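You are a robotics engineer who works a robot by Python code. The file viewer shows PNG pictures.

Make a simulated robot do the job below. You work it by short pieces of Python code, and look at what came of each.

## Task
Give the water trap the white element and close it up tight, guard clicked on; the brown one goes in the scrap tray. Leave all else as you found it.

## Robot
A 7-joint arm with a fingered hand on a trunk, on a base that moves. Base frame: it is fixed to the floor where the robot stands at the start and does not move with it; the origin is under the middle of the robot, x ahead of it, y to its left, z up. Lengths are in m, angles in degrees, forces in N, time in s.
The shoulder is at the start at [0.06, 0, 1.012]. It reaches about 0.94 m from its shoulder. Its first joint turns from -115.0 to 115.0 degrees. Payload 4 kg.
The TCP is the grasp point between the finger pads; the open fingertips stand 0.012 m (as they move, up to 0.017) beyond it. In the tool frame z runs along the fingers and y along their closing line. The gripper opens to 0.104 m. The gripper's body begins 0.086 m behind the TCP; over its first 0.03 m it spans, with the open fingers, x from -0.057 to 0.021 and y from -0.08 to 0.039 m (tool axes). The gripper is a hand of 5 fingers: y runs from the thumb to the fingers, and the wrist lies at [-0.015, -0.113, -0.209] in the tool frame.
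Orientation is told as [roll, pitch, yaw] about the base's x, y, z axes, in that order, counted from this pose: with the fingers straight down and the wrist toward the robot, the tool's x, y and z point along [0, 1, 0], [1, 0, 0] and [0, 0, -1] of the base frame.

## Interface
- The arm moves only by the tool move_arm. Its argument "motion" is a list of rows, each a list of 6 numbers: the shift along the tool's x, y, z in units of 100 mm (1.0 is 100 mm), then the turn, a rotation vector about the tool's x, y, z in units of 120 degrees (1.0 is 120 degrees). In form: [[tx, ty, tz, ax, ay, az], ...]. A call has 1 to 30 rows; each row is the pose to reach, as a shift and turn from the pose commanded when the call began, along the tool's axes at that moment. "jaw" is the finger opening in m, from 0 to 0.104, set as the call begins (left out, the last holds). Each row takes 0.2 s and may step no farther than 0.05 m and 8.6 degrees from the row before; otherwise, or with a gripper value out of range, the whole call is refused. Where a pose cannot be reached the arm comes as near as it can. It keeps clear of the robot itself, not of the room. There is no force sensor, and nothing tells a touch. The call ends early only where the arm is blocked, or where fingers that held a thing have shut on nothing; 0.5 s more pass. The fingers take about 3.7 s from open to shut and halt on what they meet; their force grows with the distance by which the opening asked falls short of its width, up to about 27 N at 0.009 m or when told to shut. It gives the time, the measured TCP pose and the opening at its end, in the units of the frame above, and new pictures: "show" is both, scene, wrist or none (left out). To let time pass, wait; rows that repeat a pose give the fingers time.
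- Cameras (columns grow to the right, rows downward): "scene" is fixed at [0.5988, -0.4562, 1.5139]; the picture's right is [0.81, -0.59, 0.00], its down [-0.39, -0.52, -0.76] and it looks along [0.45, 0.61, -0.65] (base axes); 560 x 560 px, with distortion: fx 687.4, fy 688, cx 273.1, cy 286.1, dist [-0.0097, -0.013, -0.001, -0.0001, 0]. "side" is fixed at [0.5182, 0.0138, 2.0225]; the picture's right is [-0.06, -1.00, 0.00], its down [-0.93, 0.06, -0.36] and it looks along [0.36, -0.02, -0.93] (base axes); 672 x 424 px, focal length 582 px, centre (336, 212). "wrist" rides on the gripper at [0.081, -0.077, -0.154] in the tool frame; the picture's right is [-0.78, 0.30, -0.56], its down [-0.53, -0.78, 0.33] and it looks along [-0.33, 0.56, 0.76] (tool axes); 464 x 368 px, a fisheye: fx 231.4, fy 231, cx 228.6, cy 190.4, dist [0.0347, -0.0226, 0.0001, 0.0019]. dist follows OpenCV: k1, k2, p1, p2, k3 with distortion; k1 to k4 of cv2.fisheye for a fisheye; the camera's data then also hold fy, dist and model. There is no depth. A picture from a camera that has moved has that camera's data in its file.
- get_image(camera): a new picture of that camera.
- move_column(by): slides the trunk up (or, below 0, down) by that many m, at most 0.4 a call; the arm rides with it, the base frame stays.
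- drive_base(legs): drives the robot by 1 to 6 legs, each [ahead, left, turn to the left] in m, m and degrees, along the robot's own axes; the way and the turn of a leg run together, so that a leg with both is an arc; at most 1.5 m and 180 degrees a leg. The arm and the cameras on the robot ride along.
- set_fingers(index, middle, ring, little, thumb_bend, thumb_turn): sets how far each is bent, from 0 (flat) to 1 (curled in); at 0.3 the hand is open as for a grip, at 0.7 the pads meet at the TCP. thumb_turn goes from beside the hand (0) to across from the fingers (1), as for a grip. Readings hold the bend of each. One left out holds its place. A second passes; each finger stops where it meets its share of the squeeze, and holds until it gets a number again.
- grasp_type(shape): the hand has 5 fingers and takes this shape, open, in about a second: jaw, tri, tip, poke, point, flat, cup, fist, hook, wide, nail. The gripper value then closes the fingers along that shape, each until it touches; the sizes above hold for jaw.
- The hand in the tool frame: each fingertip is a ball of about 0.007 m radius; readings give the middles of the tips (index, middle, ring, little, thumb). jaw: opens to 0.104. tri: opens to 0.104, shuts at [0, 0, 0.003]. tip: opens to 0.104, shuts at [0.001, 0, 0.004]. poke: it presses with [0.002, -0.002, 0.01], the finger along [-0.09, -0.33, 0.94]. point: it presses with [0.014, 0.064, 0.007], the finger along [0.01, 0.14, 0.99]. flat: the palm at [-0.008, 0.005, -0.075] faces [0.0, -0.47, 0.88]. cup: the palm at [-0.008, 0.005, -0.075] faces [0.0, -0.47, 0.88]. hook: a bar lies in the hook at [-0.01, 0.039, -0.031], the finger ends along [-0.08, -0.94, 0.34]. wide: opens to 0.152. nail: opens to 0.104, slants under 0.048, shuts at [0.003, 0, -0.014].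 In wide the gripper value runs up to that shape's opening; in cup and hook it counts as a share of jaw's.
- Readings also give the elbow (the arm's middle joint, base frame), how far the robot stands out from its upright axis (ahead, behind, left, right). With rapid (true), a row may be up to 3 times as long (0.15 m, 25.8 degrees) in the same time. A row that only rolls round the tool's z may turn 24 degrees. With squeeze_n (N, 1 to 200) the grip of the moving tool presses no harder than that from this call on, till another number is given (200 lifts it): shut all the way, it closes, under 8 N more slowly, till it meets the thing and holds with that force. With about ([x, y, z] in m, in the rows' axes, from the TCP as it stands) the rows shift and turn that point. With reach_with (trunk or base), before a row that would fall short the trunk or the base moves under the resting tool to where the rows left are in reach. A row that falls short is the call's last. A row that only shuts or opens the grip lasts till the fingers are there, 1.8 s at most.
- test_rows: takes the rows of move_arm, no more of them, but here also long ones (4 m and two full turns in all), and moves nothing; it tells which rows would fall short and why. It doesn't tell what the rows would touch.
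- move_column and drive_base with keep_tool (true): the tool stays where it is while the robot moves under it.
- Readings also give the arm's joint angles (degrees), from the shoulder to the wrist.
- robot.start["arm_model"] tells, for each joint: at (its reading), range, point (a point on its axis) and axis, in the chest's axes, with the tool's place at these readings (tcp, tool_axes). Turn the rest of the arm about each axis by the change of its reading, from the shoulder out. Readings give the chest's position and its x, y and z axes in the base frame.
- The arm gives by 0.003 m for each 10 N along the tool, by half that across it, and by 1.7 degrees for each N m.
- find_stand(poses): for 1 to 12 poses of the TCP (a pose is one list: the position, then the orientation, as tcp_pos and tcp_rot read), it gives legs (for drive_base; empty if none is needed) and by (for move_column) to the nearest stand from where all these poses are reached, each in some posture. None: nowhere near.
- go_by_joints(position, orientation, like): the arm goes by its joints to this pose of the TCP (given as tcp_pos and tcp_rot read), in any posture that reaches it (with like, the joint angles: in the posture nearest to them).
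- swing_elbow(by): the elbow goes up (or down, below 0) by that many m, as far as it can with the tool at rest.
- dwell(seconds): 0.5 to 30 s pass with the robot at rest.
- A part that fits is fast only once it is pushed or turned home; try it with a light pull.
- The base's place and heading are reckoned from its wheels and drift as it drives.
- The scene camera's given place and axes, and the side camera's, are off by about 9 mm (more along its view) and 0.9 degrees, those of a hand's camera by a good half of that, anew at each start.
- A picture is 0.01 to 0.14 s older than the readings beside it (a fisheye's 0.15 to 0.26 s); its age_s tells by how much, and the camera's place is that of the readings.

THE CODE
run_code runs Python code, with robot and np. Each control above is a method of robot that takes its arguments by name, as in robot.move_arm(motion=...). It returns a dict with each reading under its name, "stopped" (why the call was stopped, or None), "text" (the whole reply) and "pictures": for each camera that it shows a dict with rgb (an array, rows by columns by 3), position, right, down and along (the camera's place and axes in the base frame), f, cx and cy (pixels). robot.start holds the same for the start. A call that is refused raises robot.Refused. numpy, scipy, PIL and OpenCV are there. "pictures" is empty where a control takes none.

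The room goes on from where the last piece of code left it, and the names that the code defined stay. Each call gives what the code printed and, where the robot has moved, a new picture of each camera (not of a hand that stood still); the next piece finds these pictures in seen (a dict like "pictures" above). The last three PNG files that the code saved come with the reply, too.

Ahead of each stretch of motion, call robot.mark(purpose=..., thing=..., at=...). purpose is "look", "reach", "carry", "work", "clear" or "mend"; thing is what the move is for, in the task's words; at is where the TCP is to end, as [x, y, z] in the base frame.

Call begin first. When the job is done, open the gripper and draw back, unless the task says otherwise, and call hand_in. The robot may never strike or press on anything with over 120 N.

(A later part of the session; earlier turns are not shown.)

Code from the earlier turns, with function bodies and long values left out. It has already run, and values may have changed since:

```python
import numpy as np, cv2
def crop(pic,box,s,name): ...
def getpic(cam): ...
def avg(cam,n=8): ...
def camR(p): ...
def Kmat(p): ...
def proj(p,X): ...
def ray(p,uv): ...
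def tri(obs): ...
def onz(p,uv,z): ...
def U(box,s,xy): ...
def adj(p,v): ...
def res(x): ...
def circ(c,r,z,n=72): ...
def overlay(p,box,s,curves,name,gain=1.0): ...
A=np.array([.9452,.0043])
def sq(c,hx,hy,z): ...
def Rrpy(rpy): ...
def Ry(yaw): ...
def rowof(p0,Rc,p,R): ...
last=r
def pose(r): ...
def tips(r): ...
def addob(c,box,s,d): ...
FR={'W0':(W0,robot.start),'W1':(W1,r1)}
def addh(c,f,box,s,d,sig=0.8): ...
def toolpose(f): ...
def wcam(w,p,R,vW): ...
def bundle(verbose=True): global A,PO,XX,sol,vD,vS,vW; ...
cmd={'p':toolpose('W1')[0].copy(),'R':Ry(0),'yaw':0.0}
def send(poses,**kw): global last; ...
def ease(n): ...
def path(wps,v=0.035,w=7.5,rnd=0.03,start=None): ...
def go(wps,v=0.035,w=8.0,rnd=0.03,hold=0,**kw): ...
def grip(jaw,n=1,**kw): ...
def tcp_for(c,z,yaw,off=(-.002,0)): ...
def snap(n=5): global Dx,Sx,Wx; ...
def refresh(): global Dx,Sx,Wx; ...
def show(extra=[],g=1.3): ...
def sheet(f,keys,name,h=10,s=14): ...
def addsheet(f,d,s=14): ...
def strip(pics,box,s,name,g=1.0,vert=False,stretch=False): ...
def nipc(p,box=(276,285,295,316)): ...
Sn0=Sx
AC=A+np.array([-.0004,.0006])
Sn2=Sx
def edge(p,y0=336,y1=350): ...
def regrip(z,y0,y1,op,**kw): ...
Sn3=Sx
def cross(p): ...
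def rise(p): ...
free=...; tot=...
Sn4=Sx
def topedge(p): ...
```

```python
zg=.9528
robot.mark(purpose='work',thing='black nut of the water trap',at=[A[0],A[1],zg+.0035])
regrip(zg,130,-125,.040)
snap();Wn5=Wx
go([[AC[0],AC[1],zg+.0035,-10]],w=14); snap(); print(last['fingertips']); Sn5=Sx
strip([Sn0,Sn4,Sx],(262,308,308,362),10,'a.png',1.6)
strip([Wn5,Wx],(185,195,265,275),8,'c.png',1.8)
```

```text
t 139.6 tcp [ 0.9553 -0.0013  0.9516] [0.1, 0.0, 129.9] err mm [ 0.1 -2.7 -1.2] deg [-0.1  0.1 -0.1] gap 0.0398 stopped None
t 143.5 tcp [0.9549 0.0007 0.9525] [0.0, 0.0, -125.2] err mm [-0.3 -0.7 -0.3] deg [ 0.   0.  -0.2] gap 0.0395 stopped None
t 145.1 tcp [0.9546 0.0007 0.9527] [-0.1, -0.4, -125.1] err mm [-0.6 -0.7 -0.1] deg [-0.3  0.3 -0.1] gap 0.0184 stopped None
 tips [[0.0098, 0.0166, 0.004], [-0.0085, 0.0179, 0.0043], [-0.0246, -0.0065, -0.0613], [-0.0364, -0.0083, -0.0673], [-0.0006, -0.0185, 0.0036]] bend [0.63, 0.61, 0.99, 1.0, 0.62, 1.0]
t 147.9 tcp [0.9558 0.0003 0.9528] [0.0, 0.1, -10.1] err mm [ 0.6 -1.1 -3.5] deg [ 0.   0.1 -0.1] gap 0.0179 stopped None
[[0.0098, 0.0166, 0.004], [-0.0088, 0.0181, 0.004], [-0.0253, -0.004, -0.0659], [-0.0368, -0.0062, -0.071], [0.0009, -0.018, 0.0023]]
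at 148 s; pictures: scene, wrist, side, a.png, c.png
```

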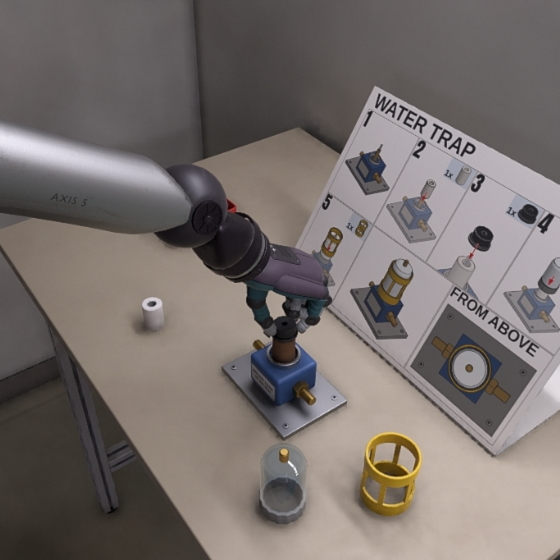

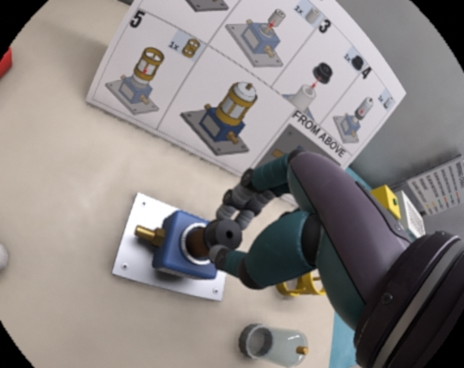

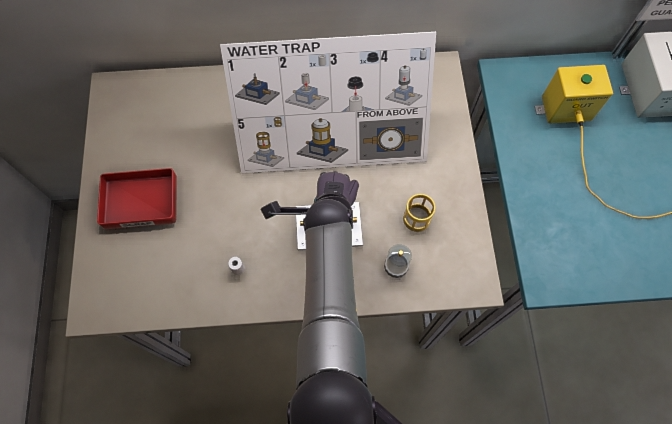

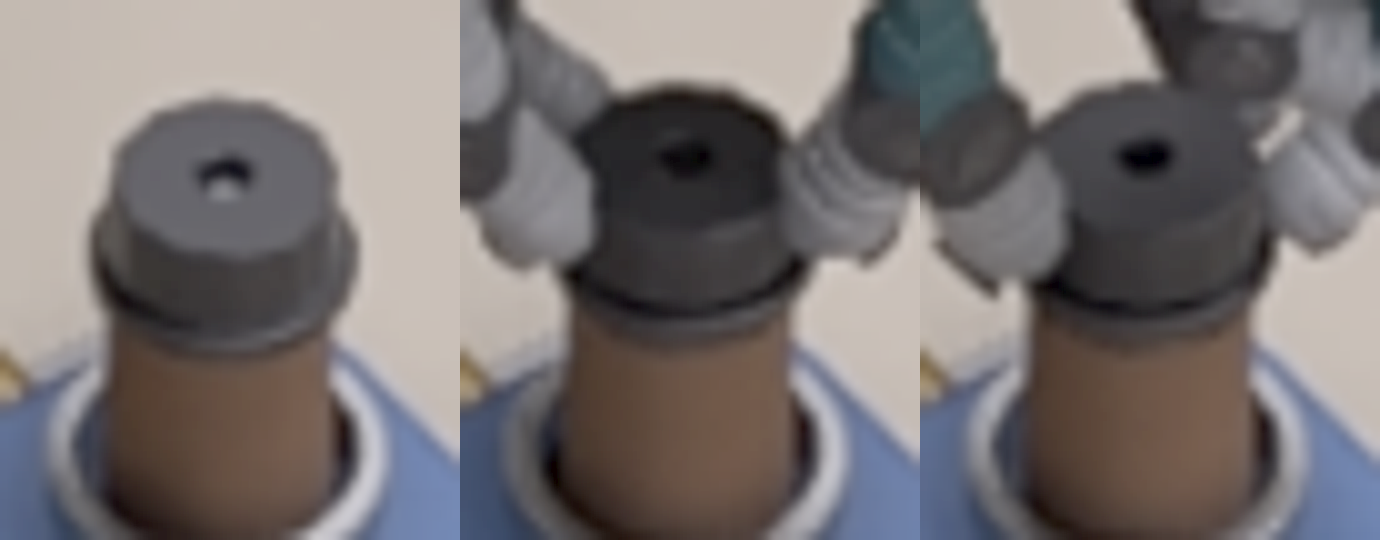

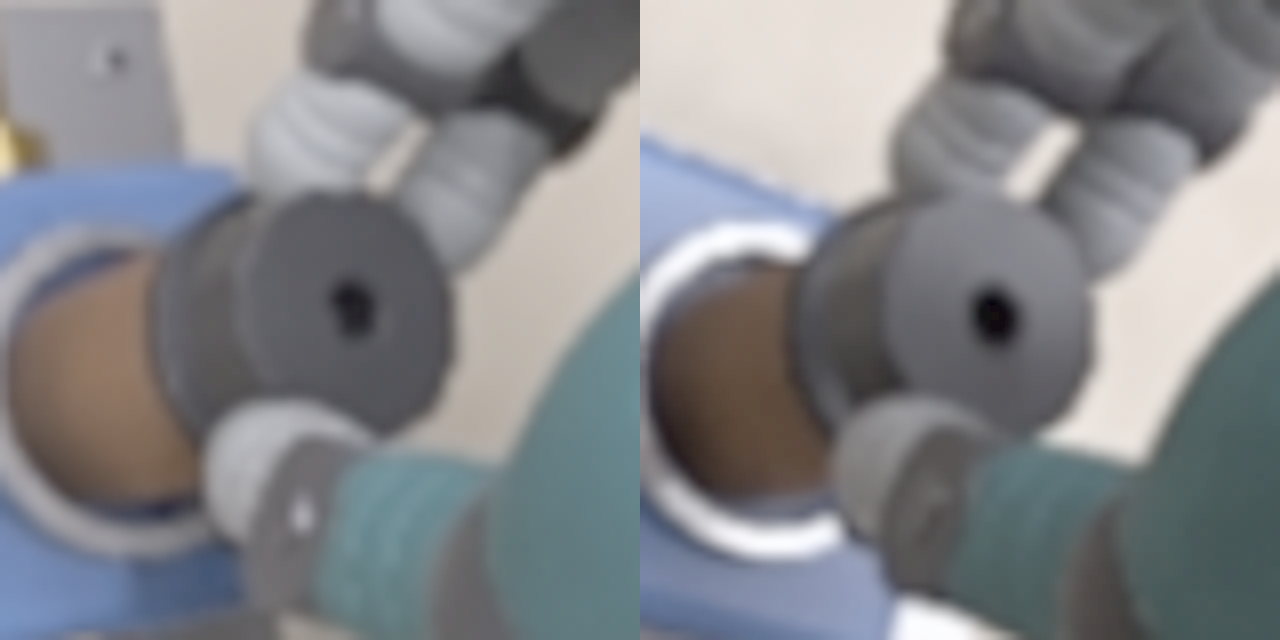

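```python
robot.mark(purpose='work',thing='black nut of the water trap',at=[A[0],A[1],zg+.0035])
go([[AC[0],AC[1],zg+.0035,130]],w=14); snap(); print(last['fingertips']); Sn6=Sx
print((topedge(Sn0)-topedge(Sx))/.61)
strip([Sn0,Sn4,Sx],(262,308,308,362),10,'a.png',1.6)
```

```text
t 151.2 tcp [0.9564 0.0022 0.9537] [0.0, -0.2, 129.9] err mm [ 1.2  0.8 -2.6] deg [ 0.2  0.1 -0.1] gap 0.0178 stopped None
[[0.0098, 0.0166, 0.004], [-0.008, 0.0158, 0.003], [-0.0253, -0.004, -0.0659], [-0.0368, -0.0062, -0.071], [0.0009, -0.018, 0.0023]]
3.117674197768174
at 151 s; pictures: scene, wrist, side, a.png
```

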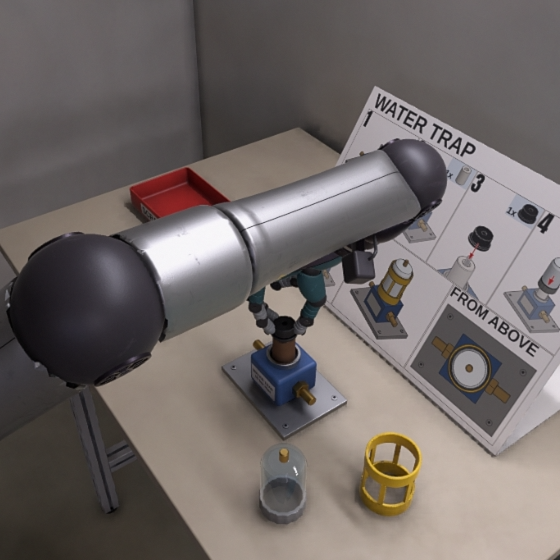

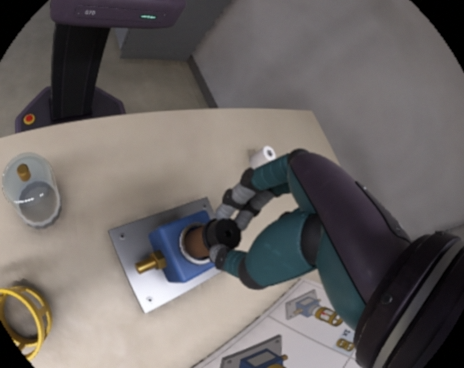

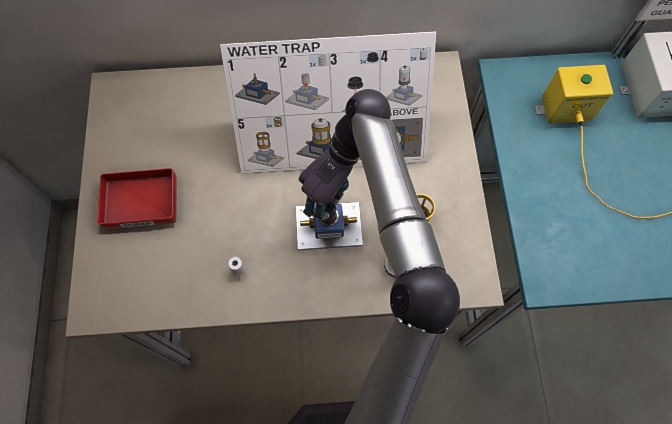

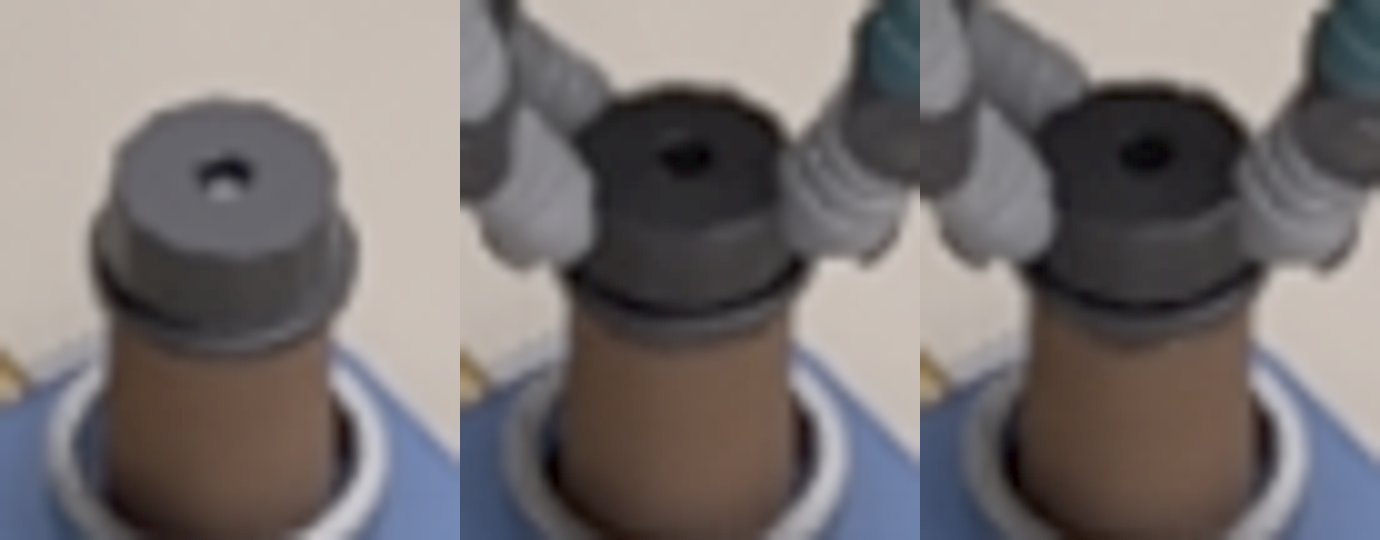

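```python
def hole(p,y0=315,y1=328):
    g=cv2.GaussianBlur(p['rgb'].astype(np.float32).mean(2),(0,0),1.0)
    g2=cv2.GaussianBlur(p['rgb'].astype(np.float32).mean(2),(0,0),1.8)
    a=g[y0:y1,281:288]; i,j=np.unravel_index(a.argmin(),a.shape); i+=y0;j+=281
    f=lambda a,b,c:(a-c)/(2*(a-2*b+c))
    return j+f(*g[i,j-1:j+2]),i+f(*g[i-1:i+2,j])
H=[hole(p) for p in (Sn2,Sn3,Sn4,Sn5,Sn6)];print(H)
fit=np.polyfit([255,510,1020,1135,1275],[h[1] for h in H],1);print(fit,fit[0]*360/.62)
tot=1275; free=False
for k in range(2):
    zg=.9503+tot/360*.00085; totg=tot
    robot.mark(purpose='work',thing='black nut of the water trap',at=[A[0],A[1],zg+.0035])
    regrip(zg,130,-125,.040)
    for y,dz in((-10,.0033),(130,.0036)):
        tot+=y-cmd['yaw']; go([[AC[0],AC[1],zg+dz,y]],w=14); snap(); h=(np.polyval(fit,tot)-hole(Sx)[1])/.62; print(tot,'extra rise',h,hole(Sx))
        if abs(h)>1.0: free=True;break
    if free: break
print(free,last['fingertips'])
strip([Sn0,Sn6,Sx],(262,308,308,362),10,'a.png',1.6)
```

```text
[(np.float64(284.18009231984615), np.float64(324.80516815185547)), (np.float64(284.3840824365616), np.float64(323.87924329191446)), (np.float64(284.8374384492636), np.float64(323.37631034851074)), (np.float64(284.29916658997536), np.float64(323.39314472675323)), (np.float64(284.58080089092255), np.float64(322.823500007391))]
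[ -0.0016 325.0203] -0.9445678641043258
t 152.7 tcp [ 0.9563 -0.0002  0.9521] [0.1, -0.1, 130.0] err mm [ 1.1 -1.6 -1.2] deg [0.  0.1 0. ] gap 0.04 stopped None
t 156.7 tcp [0.9559 0.0014 0.9532] [0.0, -0.1, -125.2] err mm [ 0.7  0.  -0.1] deg [-0.1  0.1 -0.2] gap 0.04 stopped None
t 158.3 tcp [0.954  0.0001 0.9519] [-0.2, -0.2, -125.1] err mm [-1.2 -1.3 -1.4] deg [-0.   0.3 -0.1] gap 0.0187 stopped None
 tips [[0.0082, 0.0164, 0.004], [-0.0098, 0.0179, 0.0041], [-0.0252, -0.0066, -0.0617], [-0.0361, -0.0064, -0.0659], [-0.0005, -0.0184, 0.0031]] bend [0.63, 0.62, 0.99, 1.0, 0.62, 1.0]
t 161.0 tcp [0.9546 0.0018 0.9551] [-0.2, 0.2, -10.2] err mm [-0.6  0.4 -1.5] deg [-0.2  0.2 -0.2] gap 0.0175 stopped None
1390.0 extra rise -0.2948522239404016 (np.float64(284.3660078942776), np.float64(322.9419392570853))
t 164.1 tcp [0.9558 0.0014 0.9591] [-0.5, 0.0, 129.9] err mm [0.6 0.  2.2] deg [ 0.3 -0.4 -0.1] gap 0.0175 stopped None
1530.0 extra rise 5.462175306339458 (np.float64(285.1104022040963), np.float64(319.14483638107777))
True [[0.0084, 0.0161, 0.0048], [-0.0084, 0.0164, 0.0028], [-0.0242, -0.004, -0.0654], [-0.0371, -0.0065, -0.0695], [-0.0005, -0.018, 0.0028]]
at 164 s; pictures: scene, wrist, side, a.png
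```

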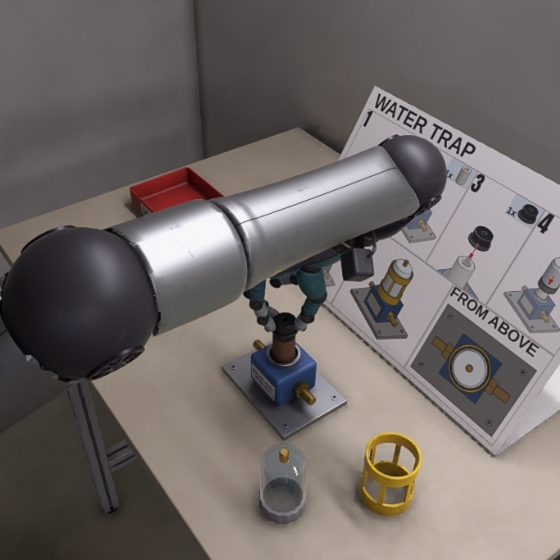

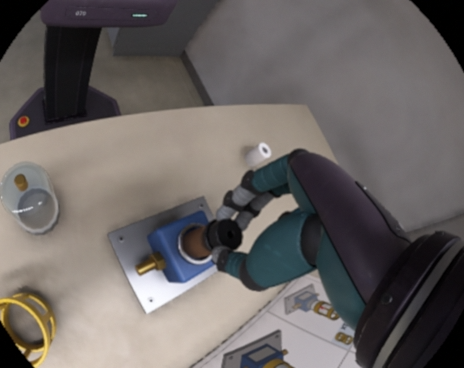

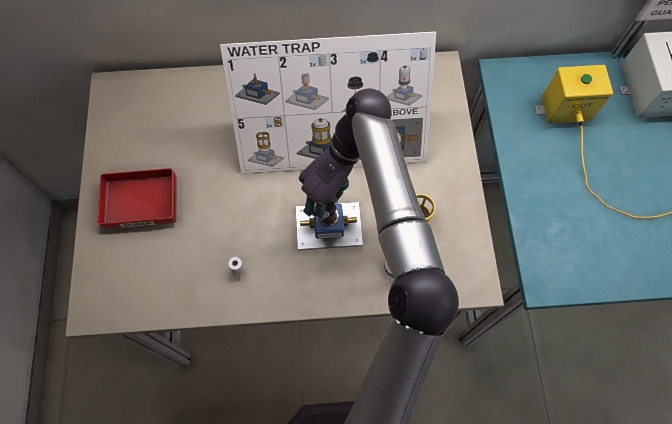

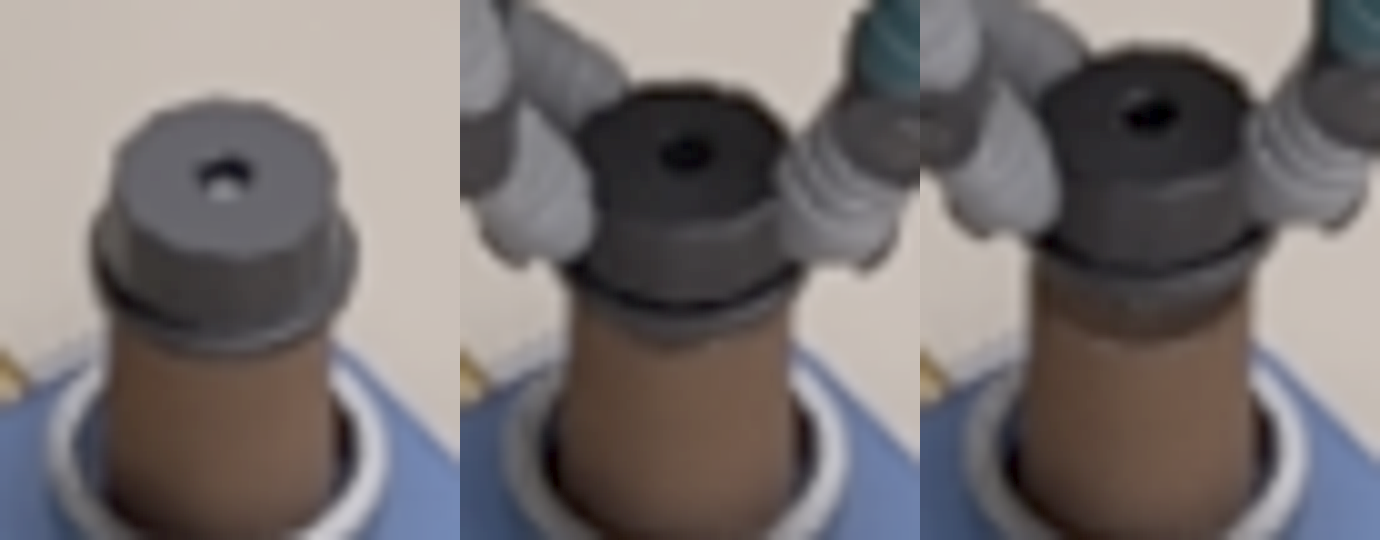

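```python
Wn7=Wx;Sn7=Sx
PN=np.array([.975,.14])
robot.mark(purpose='carry',thing='black nut of the water trap',at=[PN[0],PN[1],.8565])
go([[AC[0],AC[1],.975,130]],v=.007)
snap();Wn8=Wx;Sn8=Sx
go([[AC[0],AC[1]+.01,.99,115],[PN[0],PN[1],.96,30],[PN[0],PN[1],.864,20]],v=.025,rnd=.035)
snap();show([circ(PN,.016,.843+.0075),circ(PN,.0135,.858+.0075)])
strip([Sn7,Sn8],(258,295,312,362),11,'c.png',1.6)
```

```text
t 165.6 tcp [0.9558 0.0022 0.9735] [0.0, 0.2, 129.9] err mm [ 0.6  0.8 -1.5] deg [-0.2 -0.1 -0.1] gap 0.0185 stopped None
t 171.0 tcp [0.9759 0.1407 0.8641] [0.0, 0.3, 19.7] err mm [0.9 0.7 0.1] deg [-0.1  0.3 -0.3] gap 0.0185 stopped None
scene box (166, 252)
at 171 s; pictures: scene, wrist, side, a.png, b.png, c.png
```

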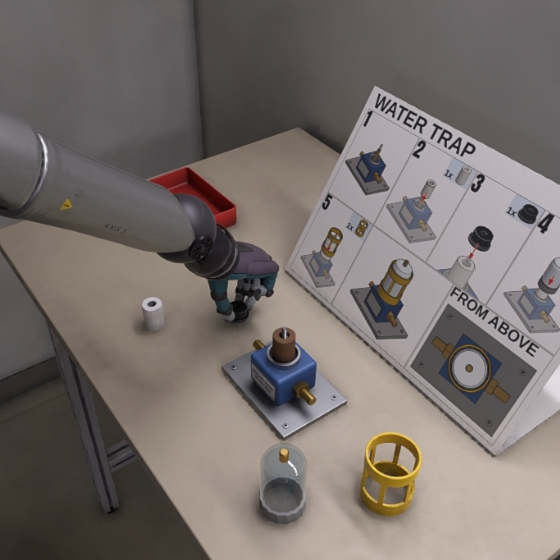

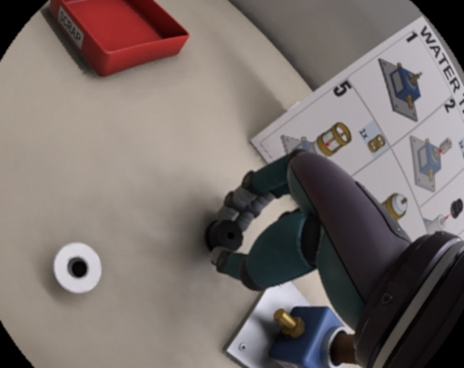

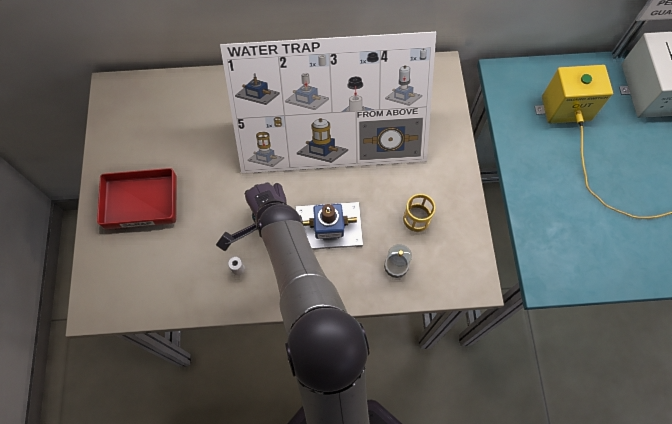

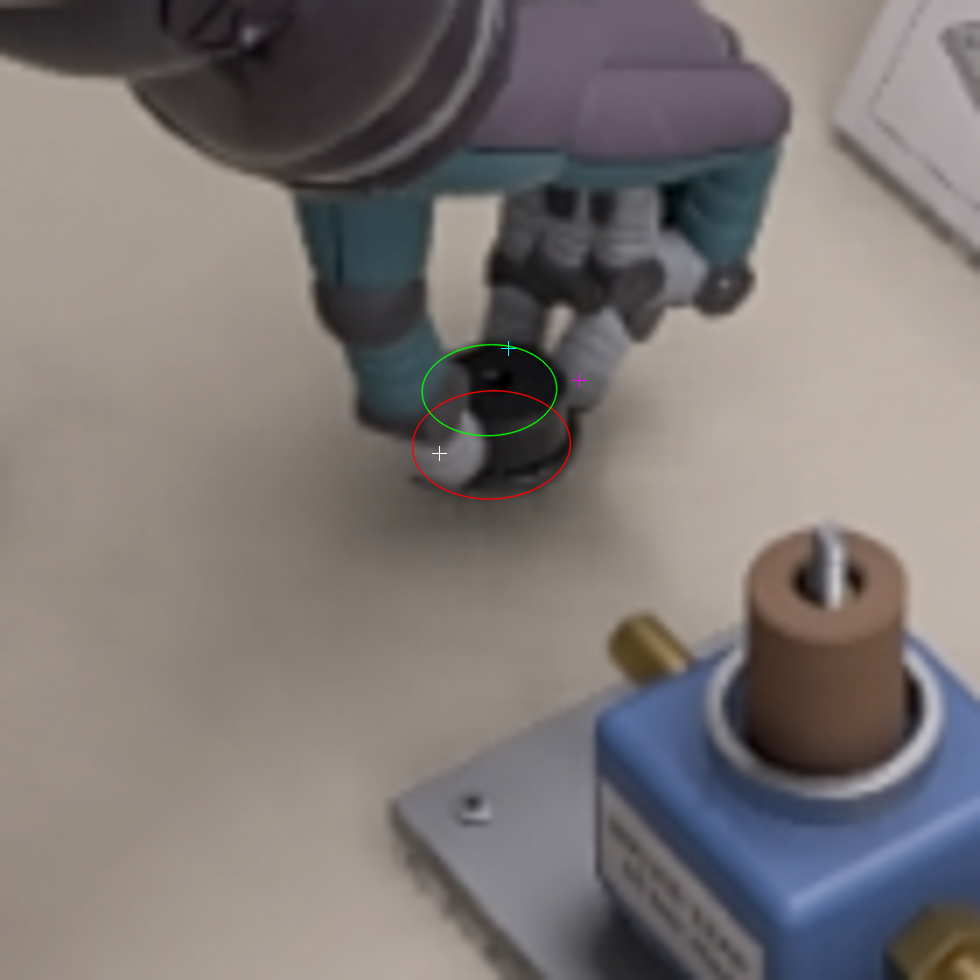

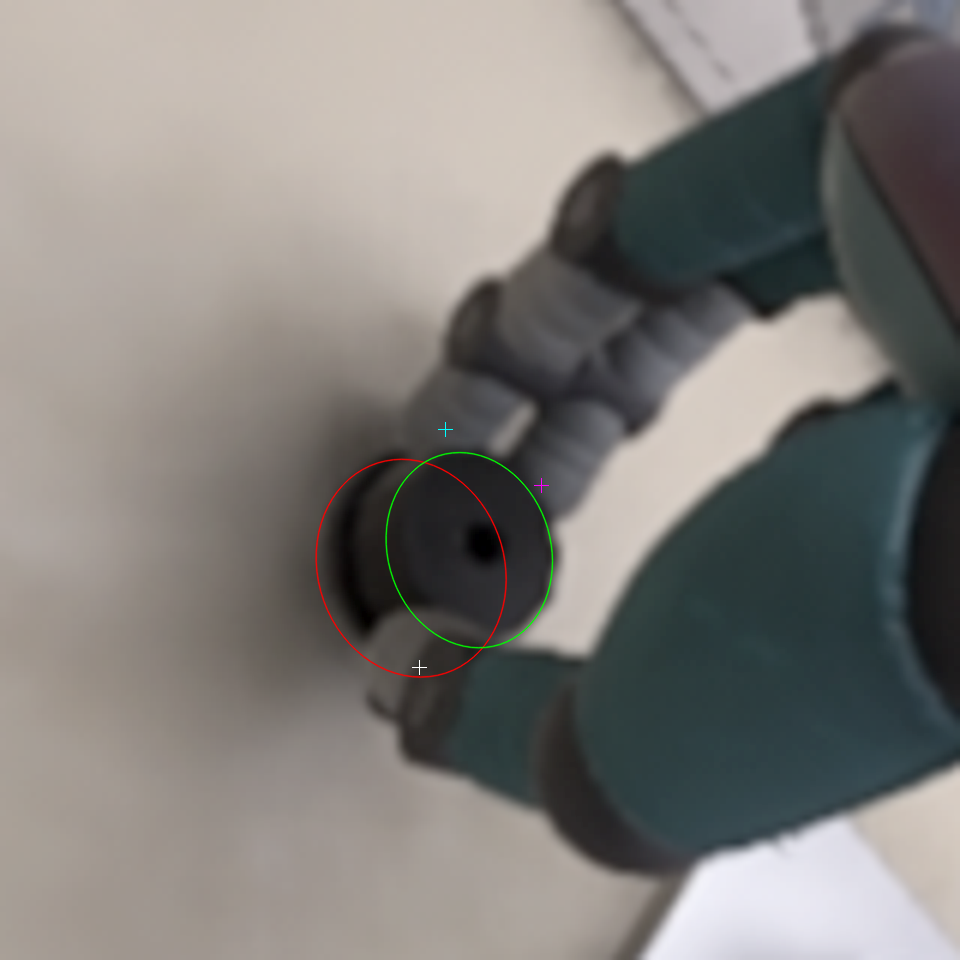

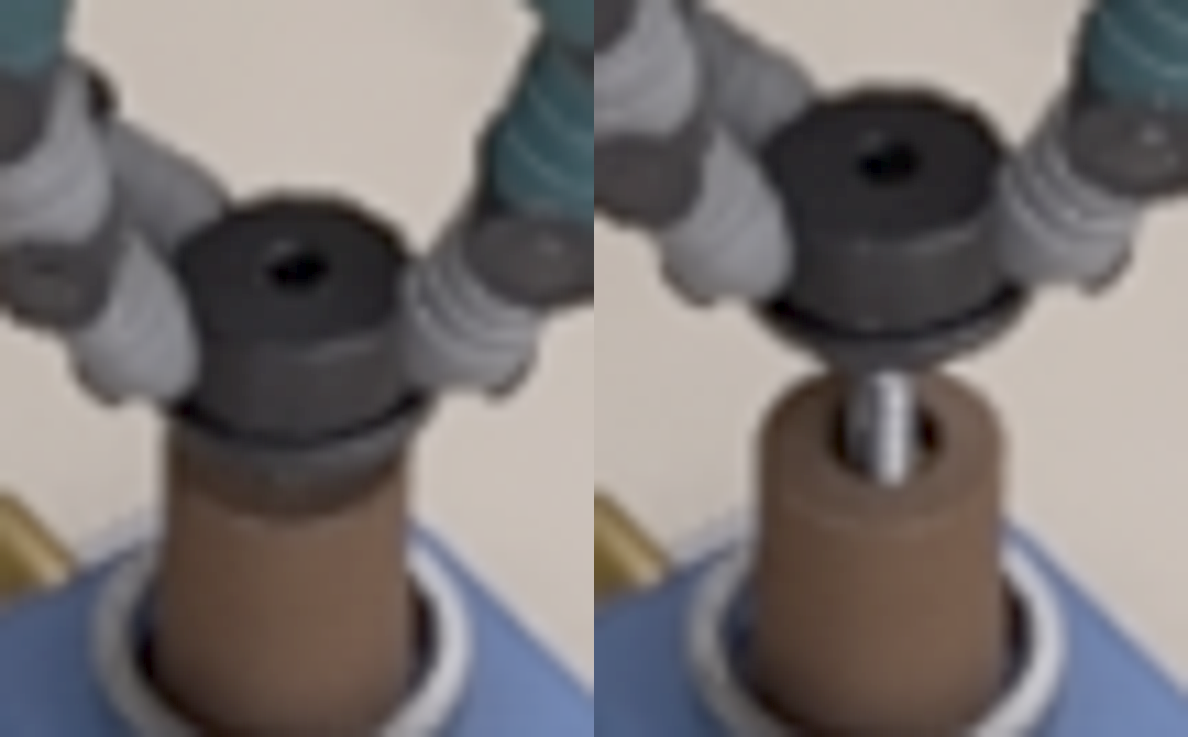

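```python
go([[PN[0],PN[1],.8553,20]],v=.004)
snap();Sh=Sx;Wh=Wx
robot.mark(purpose='clear',thing='black nut of the water trap',at=[PN[0],PN[1],.8553])
grip(.046); cmdN=(cmd['p'].copy(),cmd['yaw'])
FR['W7']=snap(8);Wnp=Wx;Se0=Sx
strip([Sh,Sx],(210,285,265,330),11,'a.png',1.6)
cv=[circ(A,.014,.9355),circ(A,.006,.9355),circ(A,.0028,.948),circ(A,.021,.9045)]
overlay(Sx,(255,315,315,380),14,cv,'b.png',1.6)
overlay(Dx,(305,195,350,240),18,cv,'c.png',1.6)
```

```text
t 172.1 tcp [0.9764 0.1399 0.8553] [-0.1, 0.3, 19.7] err mm [ 1.4 -0.1  0. ] deg [-0.2  0.2 -0.3] gap 0.0185 stopped None
t 173.7 tcp [0.9764 0.1401 0.8548] [0.0, 0.3, 19.7] err mm [ 1.4  0.1 -0.5] deg [-0.1  0.3 -0.3] gap 0.0457 stopped None
 tips [[0.0075, 0.0299, 0.0037], [-0.0089, 0.0309, 0.0045], [-0.0253, -0.0063, -0.0566], [-0.0372, -0.0085, -0.0627], [0.0003, -0.0304, 0.0027]] bend [0.52, 0.52, 0.96, 0.97, 0.52, 1.0]
at 174 s; pictures: scene, wrist, side, a.png, b.png, c.png
```

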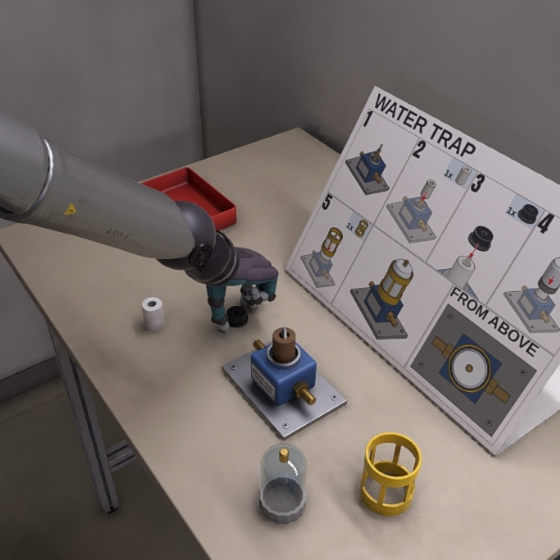

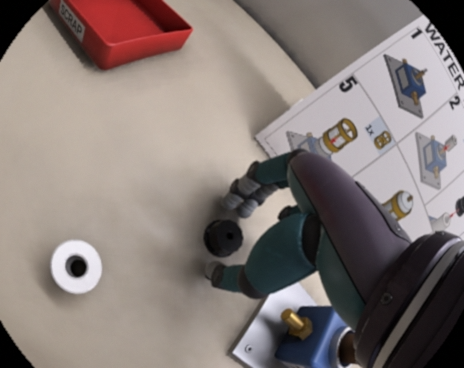

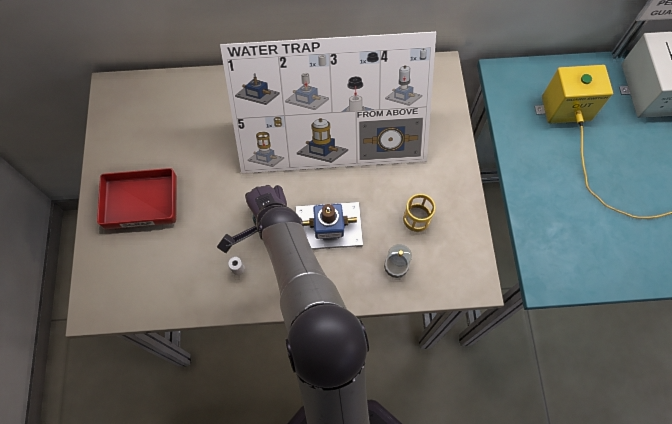

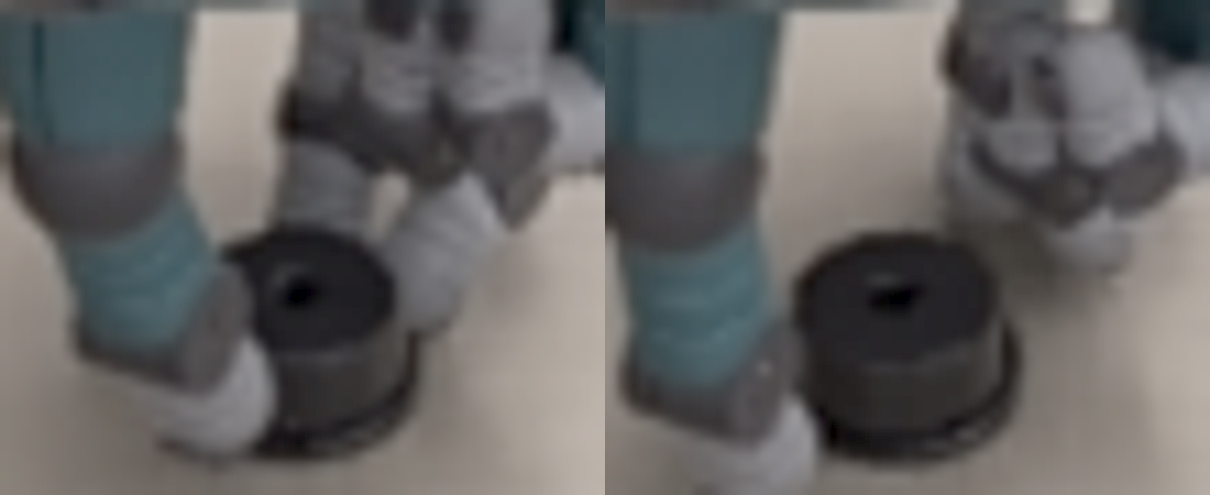

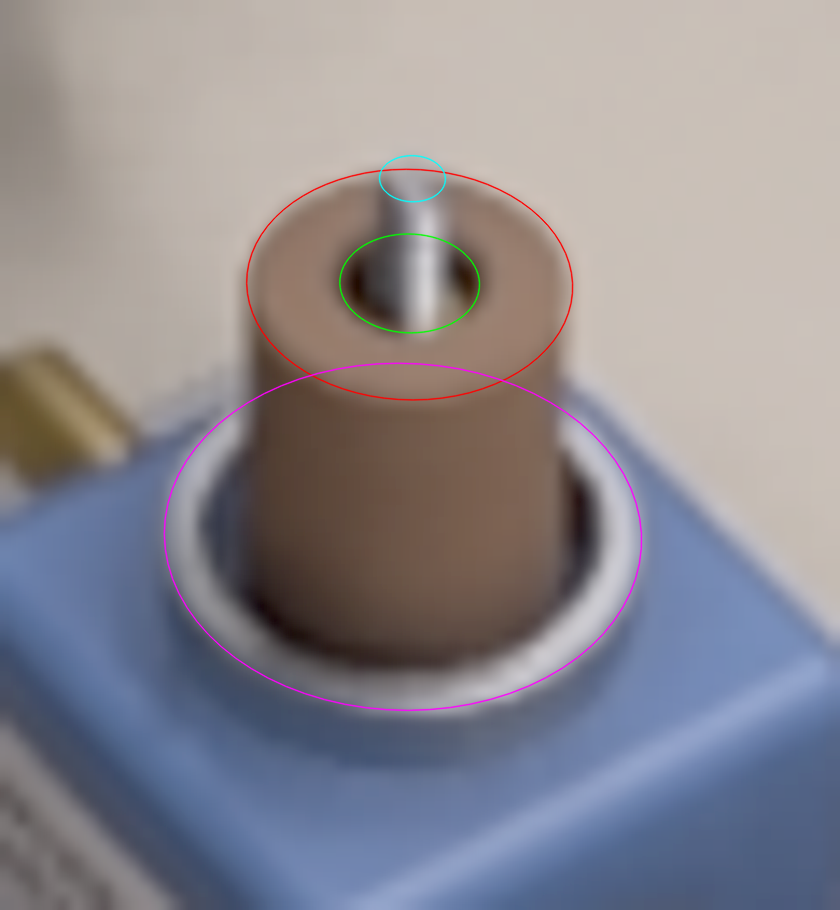

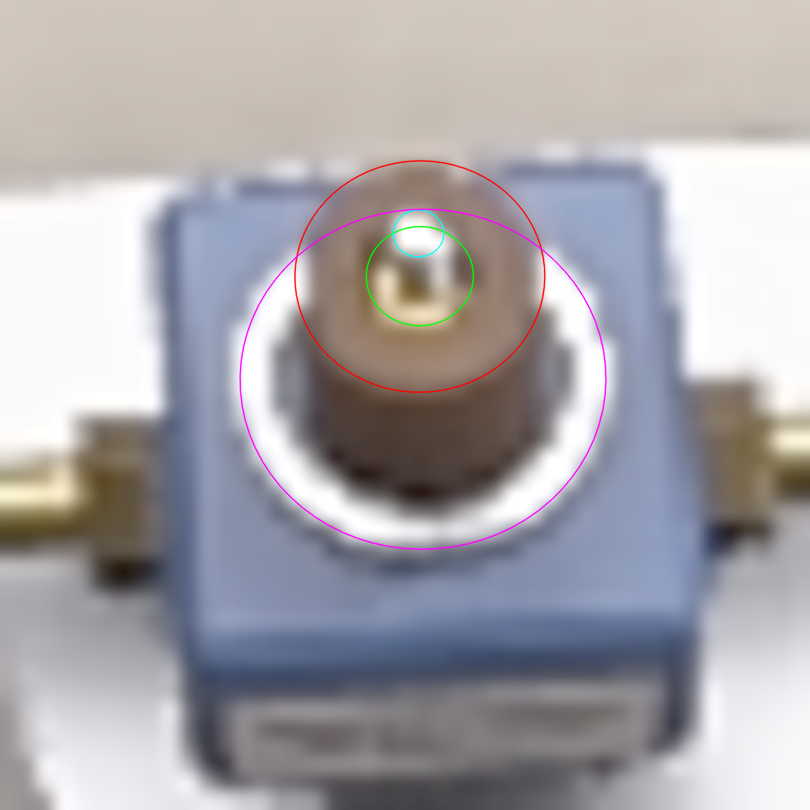

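```python
robot.mark(purpose='reach',thing='brown element',at=[A[0],A[1],.930])
go([[PN[0],PN[1],.91,18],[PN[0]-.003,PN[1]-.02,.99,0],[AC[0],AC[1],.99,-32],[AC[0],AC[1],.930,-37]],v=.028,rnd=.035)
snap();We0=Wx
grip(0.0,squeeze_n=14)
snap();We1=Wx;Se1=Sx;show([circ(A,.014,.935),circ(A,.003,.948)])
```

```text
t 177.1 tcp [ 0.957  -0.0001  0.93  ] [0.0, -0.1, -37.2] err mm [ 1.8 -1.5  0. ] deg [-0.1 -0.1 -0.2] gap 0.0457 stopped None
t 179.1 tcp [0.9562 0.002  0.9289] [0.0, -0.1, -37.2] err mm [ 1.   0.6 -1.1] deg [-0.1 -0.1 -0.2] gap 0.0195 stopped None
 tips [[0.0091, 0.0135, 0.0035], [-0.0093, 0.0175, 0.0027], [-0.025, -0.0073, -0.0609], [-0.0358, -0.0069, -0.0669], [-0.0007, -0.0186, 0.0027]] bend [0.64, 0.63, 0.99, 1.0, 0.62, 1.0]
scene box (213, 282)
at 179 s; pictures: scene, wrist, side, a.png, b.png
```

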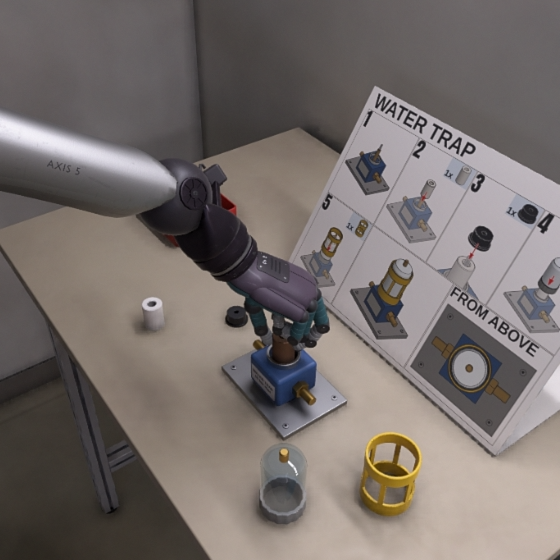

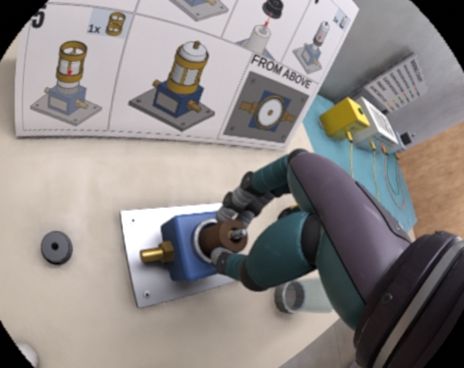

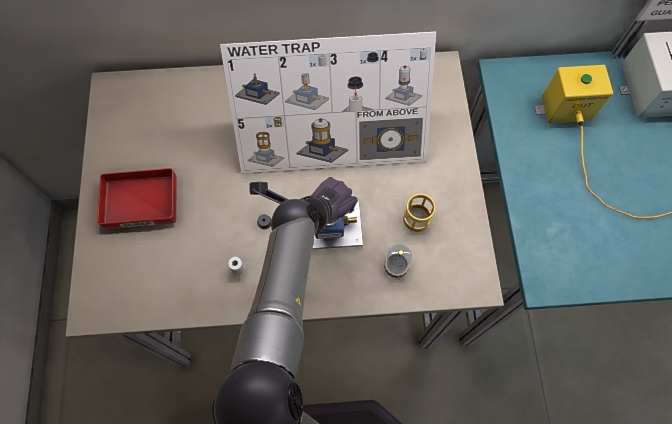

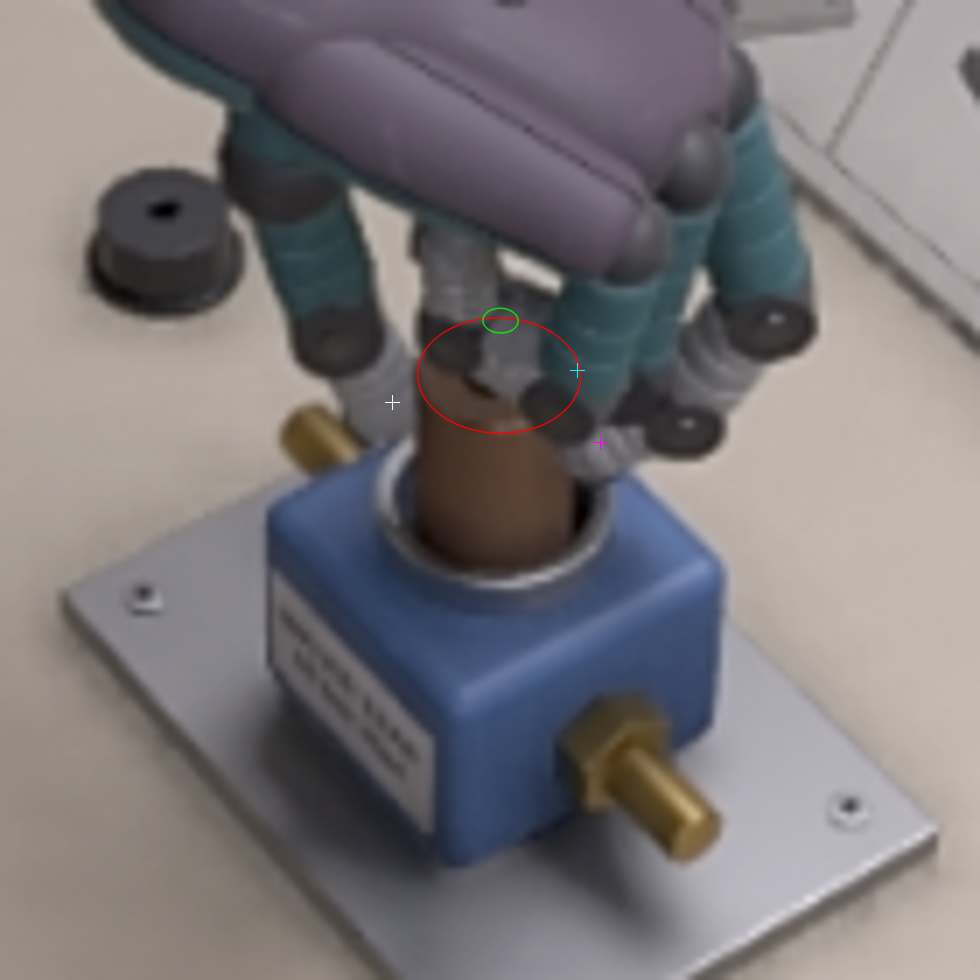

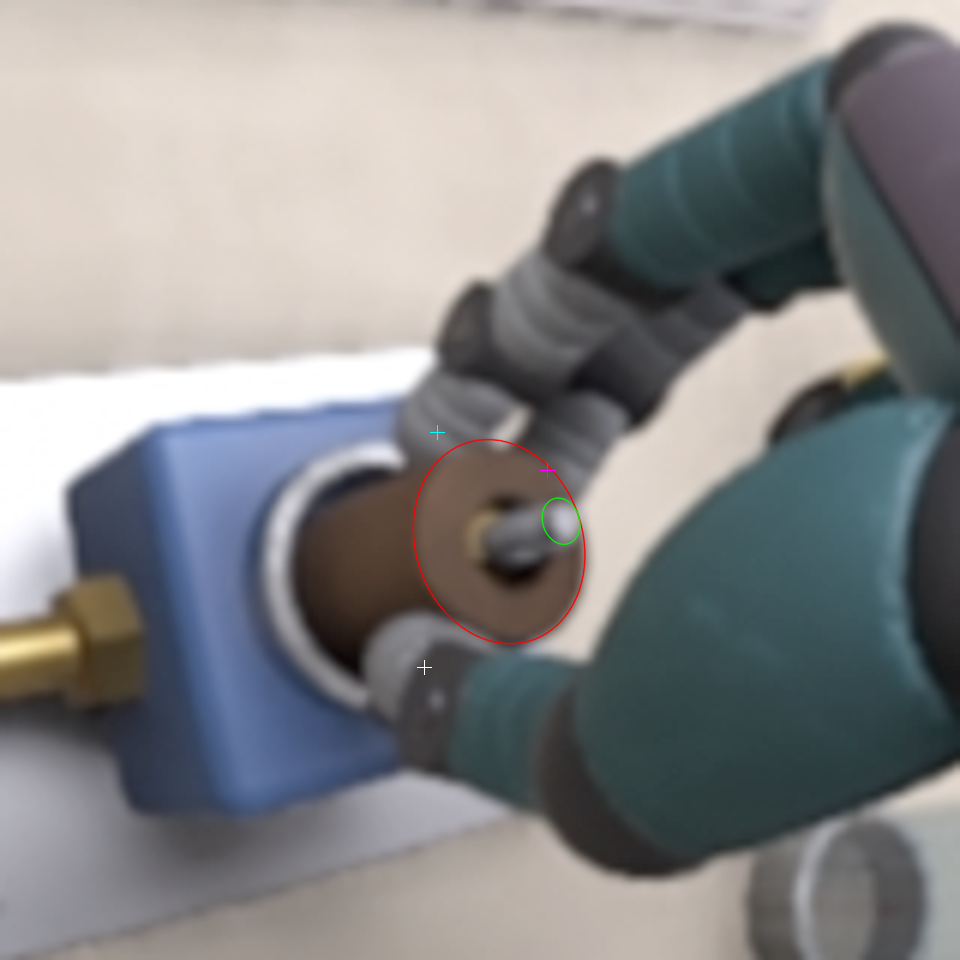

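```python
PT=np.array([1.04,.40])
robot.mark(purpose='carry',thing='brown element',at=[PT[0],PT[1],.879])
go([[AC[0],AC[1],.990,-37]],v=.008)
snap();We2=Wx;Se2=Sx;show([circ(A,.014,.995),circ(A,.014,.957),circ(A,.003,.948),circ(A,.005,.929)]);print(last['fingertips'])
print(robot.test_rows(motion=[rowof(cmd['p'],cmd['R'],p,Ry(y)) for p,y in [([1,.2,.99],-20),([PT[0],PT[1],.96],0),([PT[0],PT[1],.879],0),([PT[0],PT[1],.93],0),([.876,.198,.93],-37),([.876,.198,.876],-37)]])['text'])
```

```text
t 181.7 tcp [0.9551 0.0011 0.9903] [-0.1, -0.1, -37.2] err mm [-0.1 -0.3  0.3] deg [-0.1 -0.  -0.2] gap 0.0196 stopped None
scene box (215, 245)
[[0.0091, 0.0135, 0.0035], [-0.0093, 0.0174, 0.0043], [-0.0247, -0.0051, -0.0649], [-0.0379, -0.0057, -0.0703], [0.0003, -0.0201, 0.0025]]
every row is in reach
fingertips at the last pose, as now bent (base frame): [[0.894, 0.197, 0.871], [0.885, 0.181, 0.871], [0.858, 0.181, 0.94], [0.851, 0.172, 0.945], [0.861, 0.21, 0.872]]
at 182 s; pictures: scene, wrist, side, a.png, b.png
```

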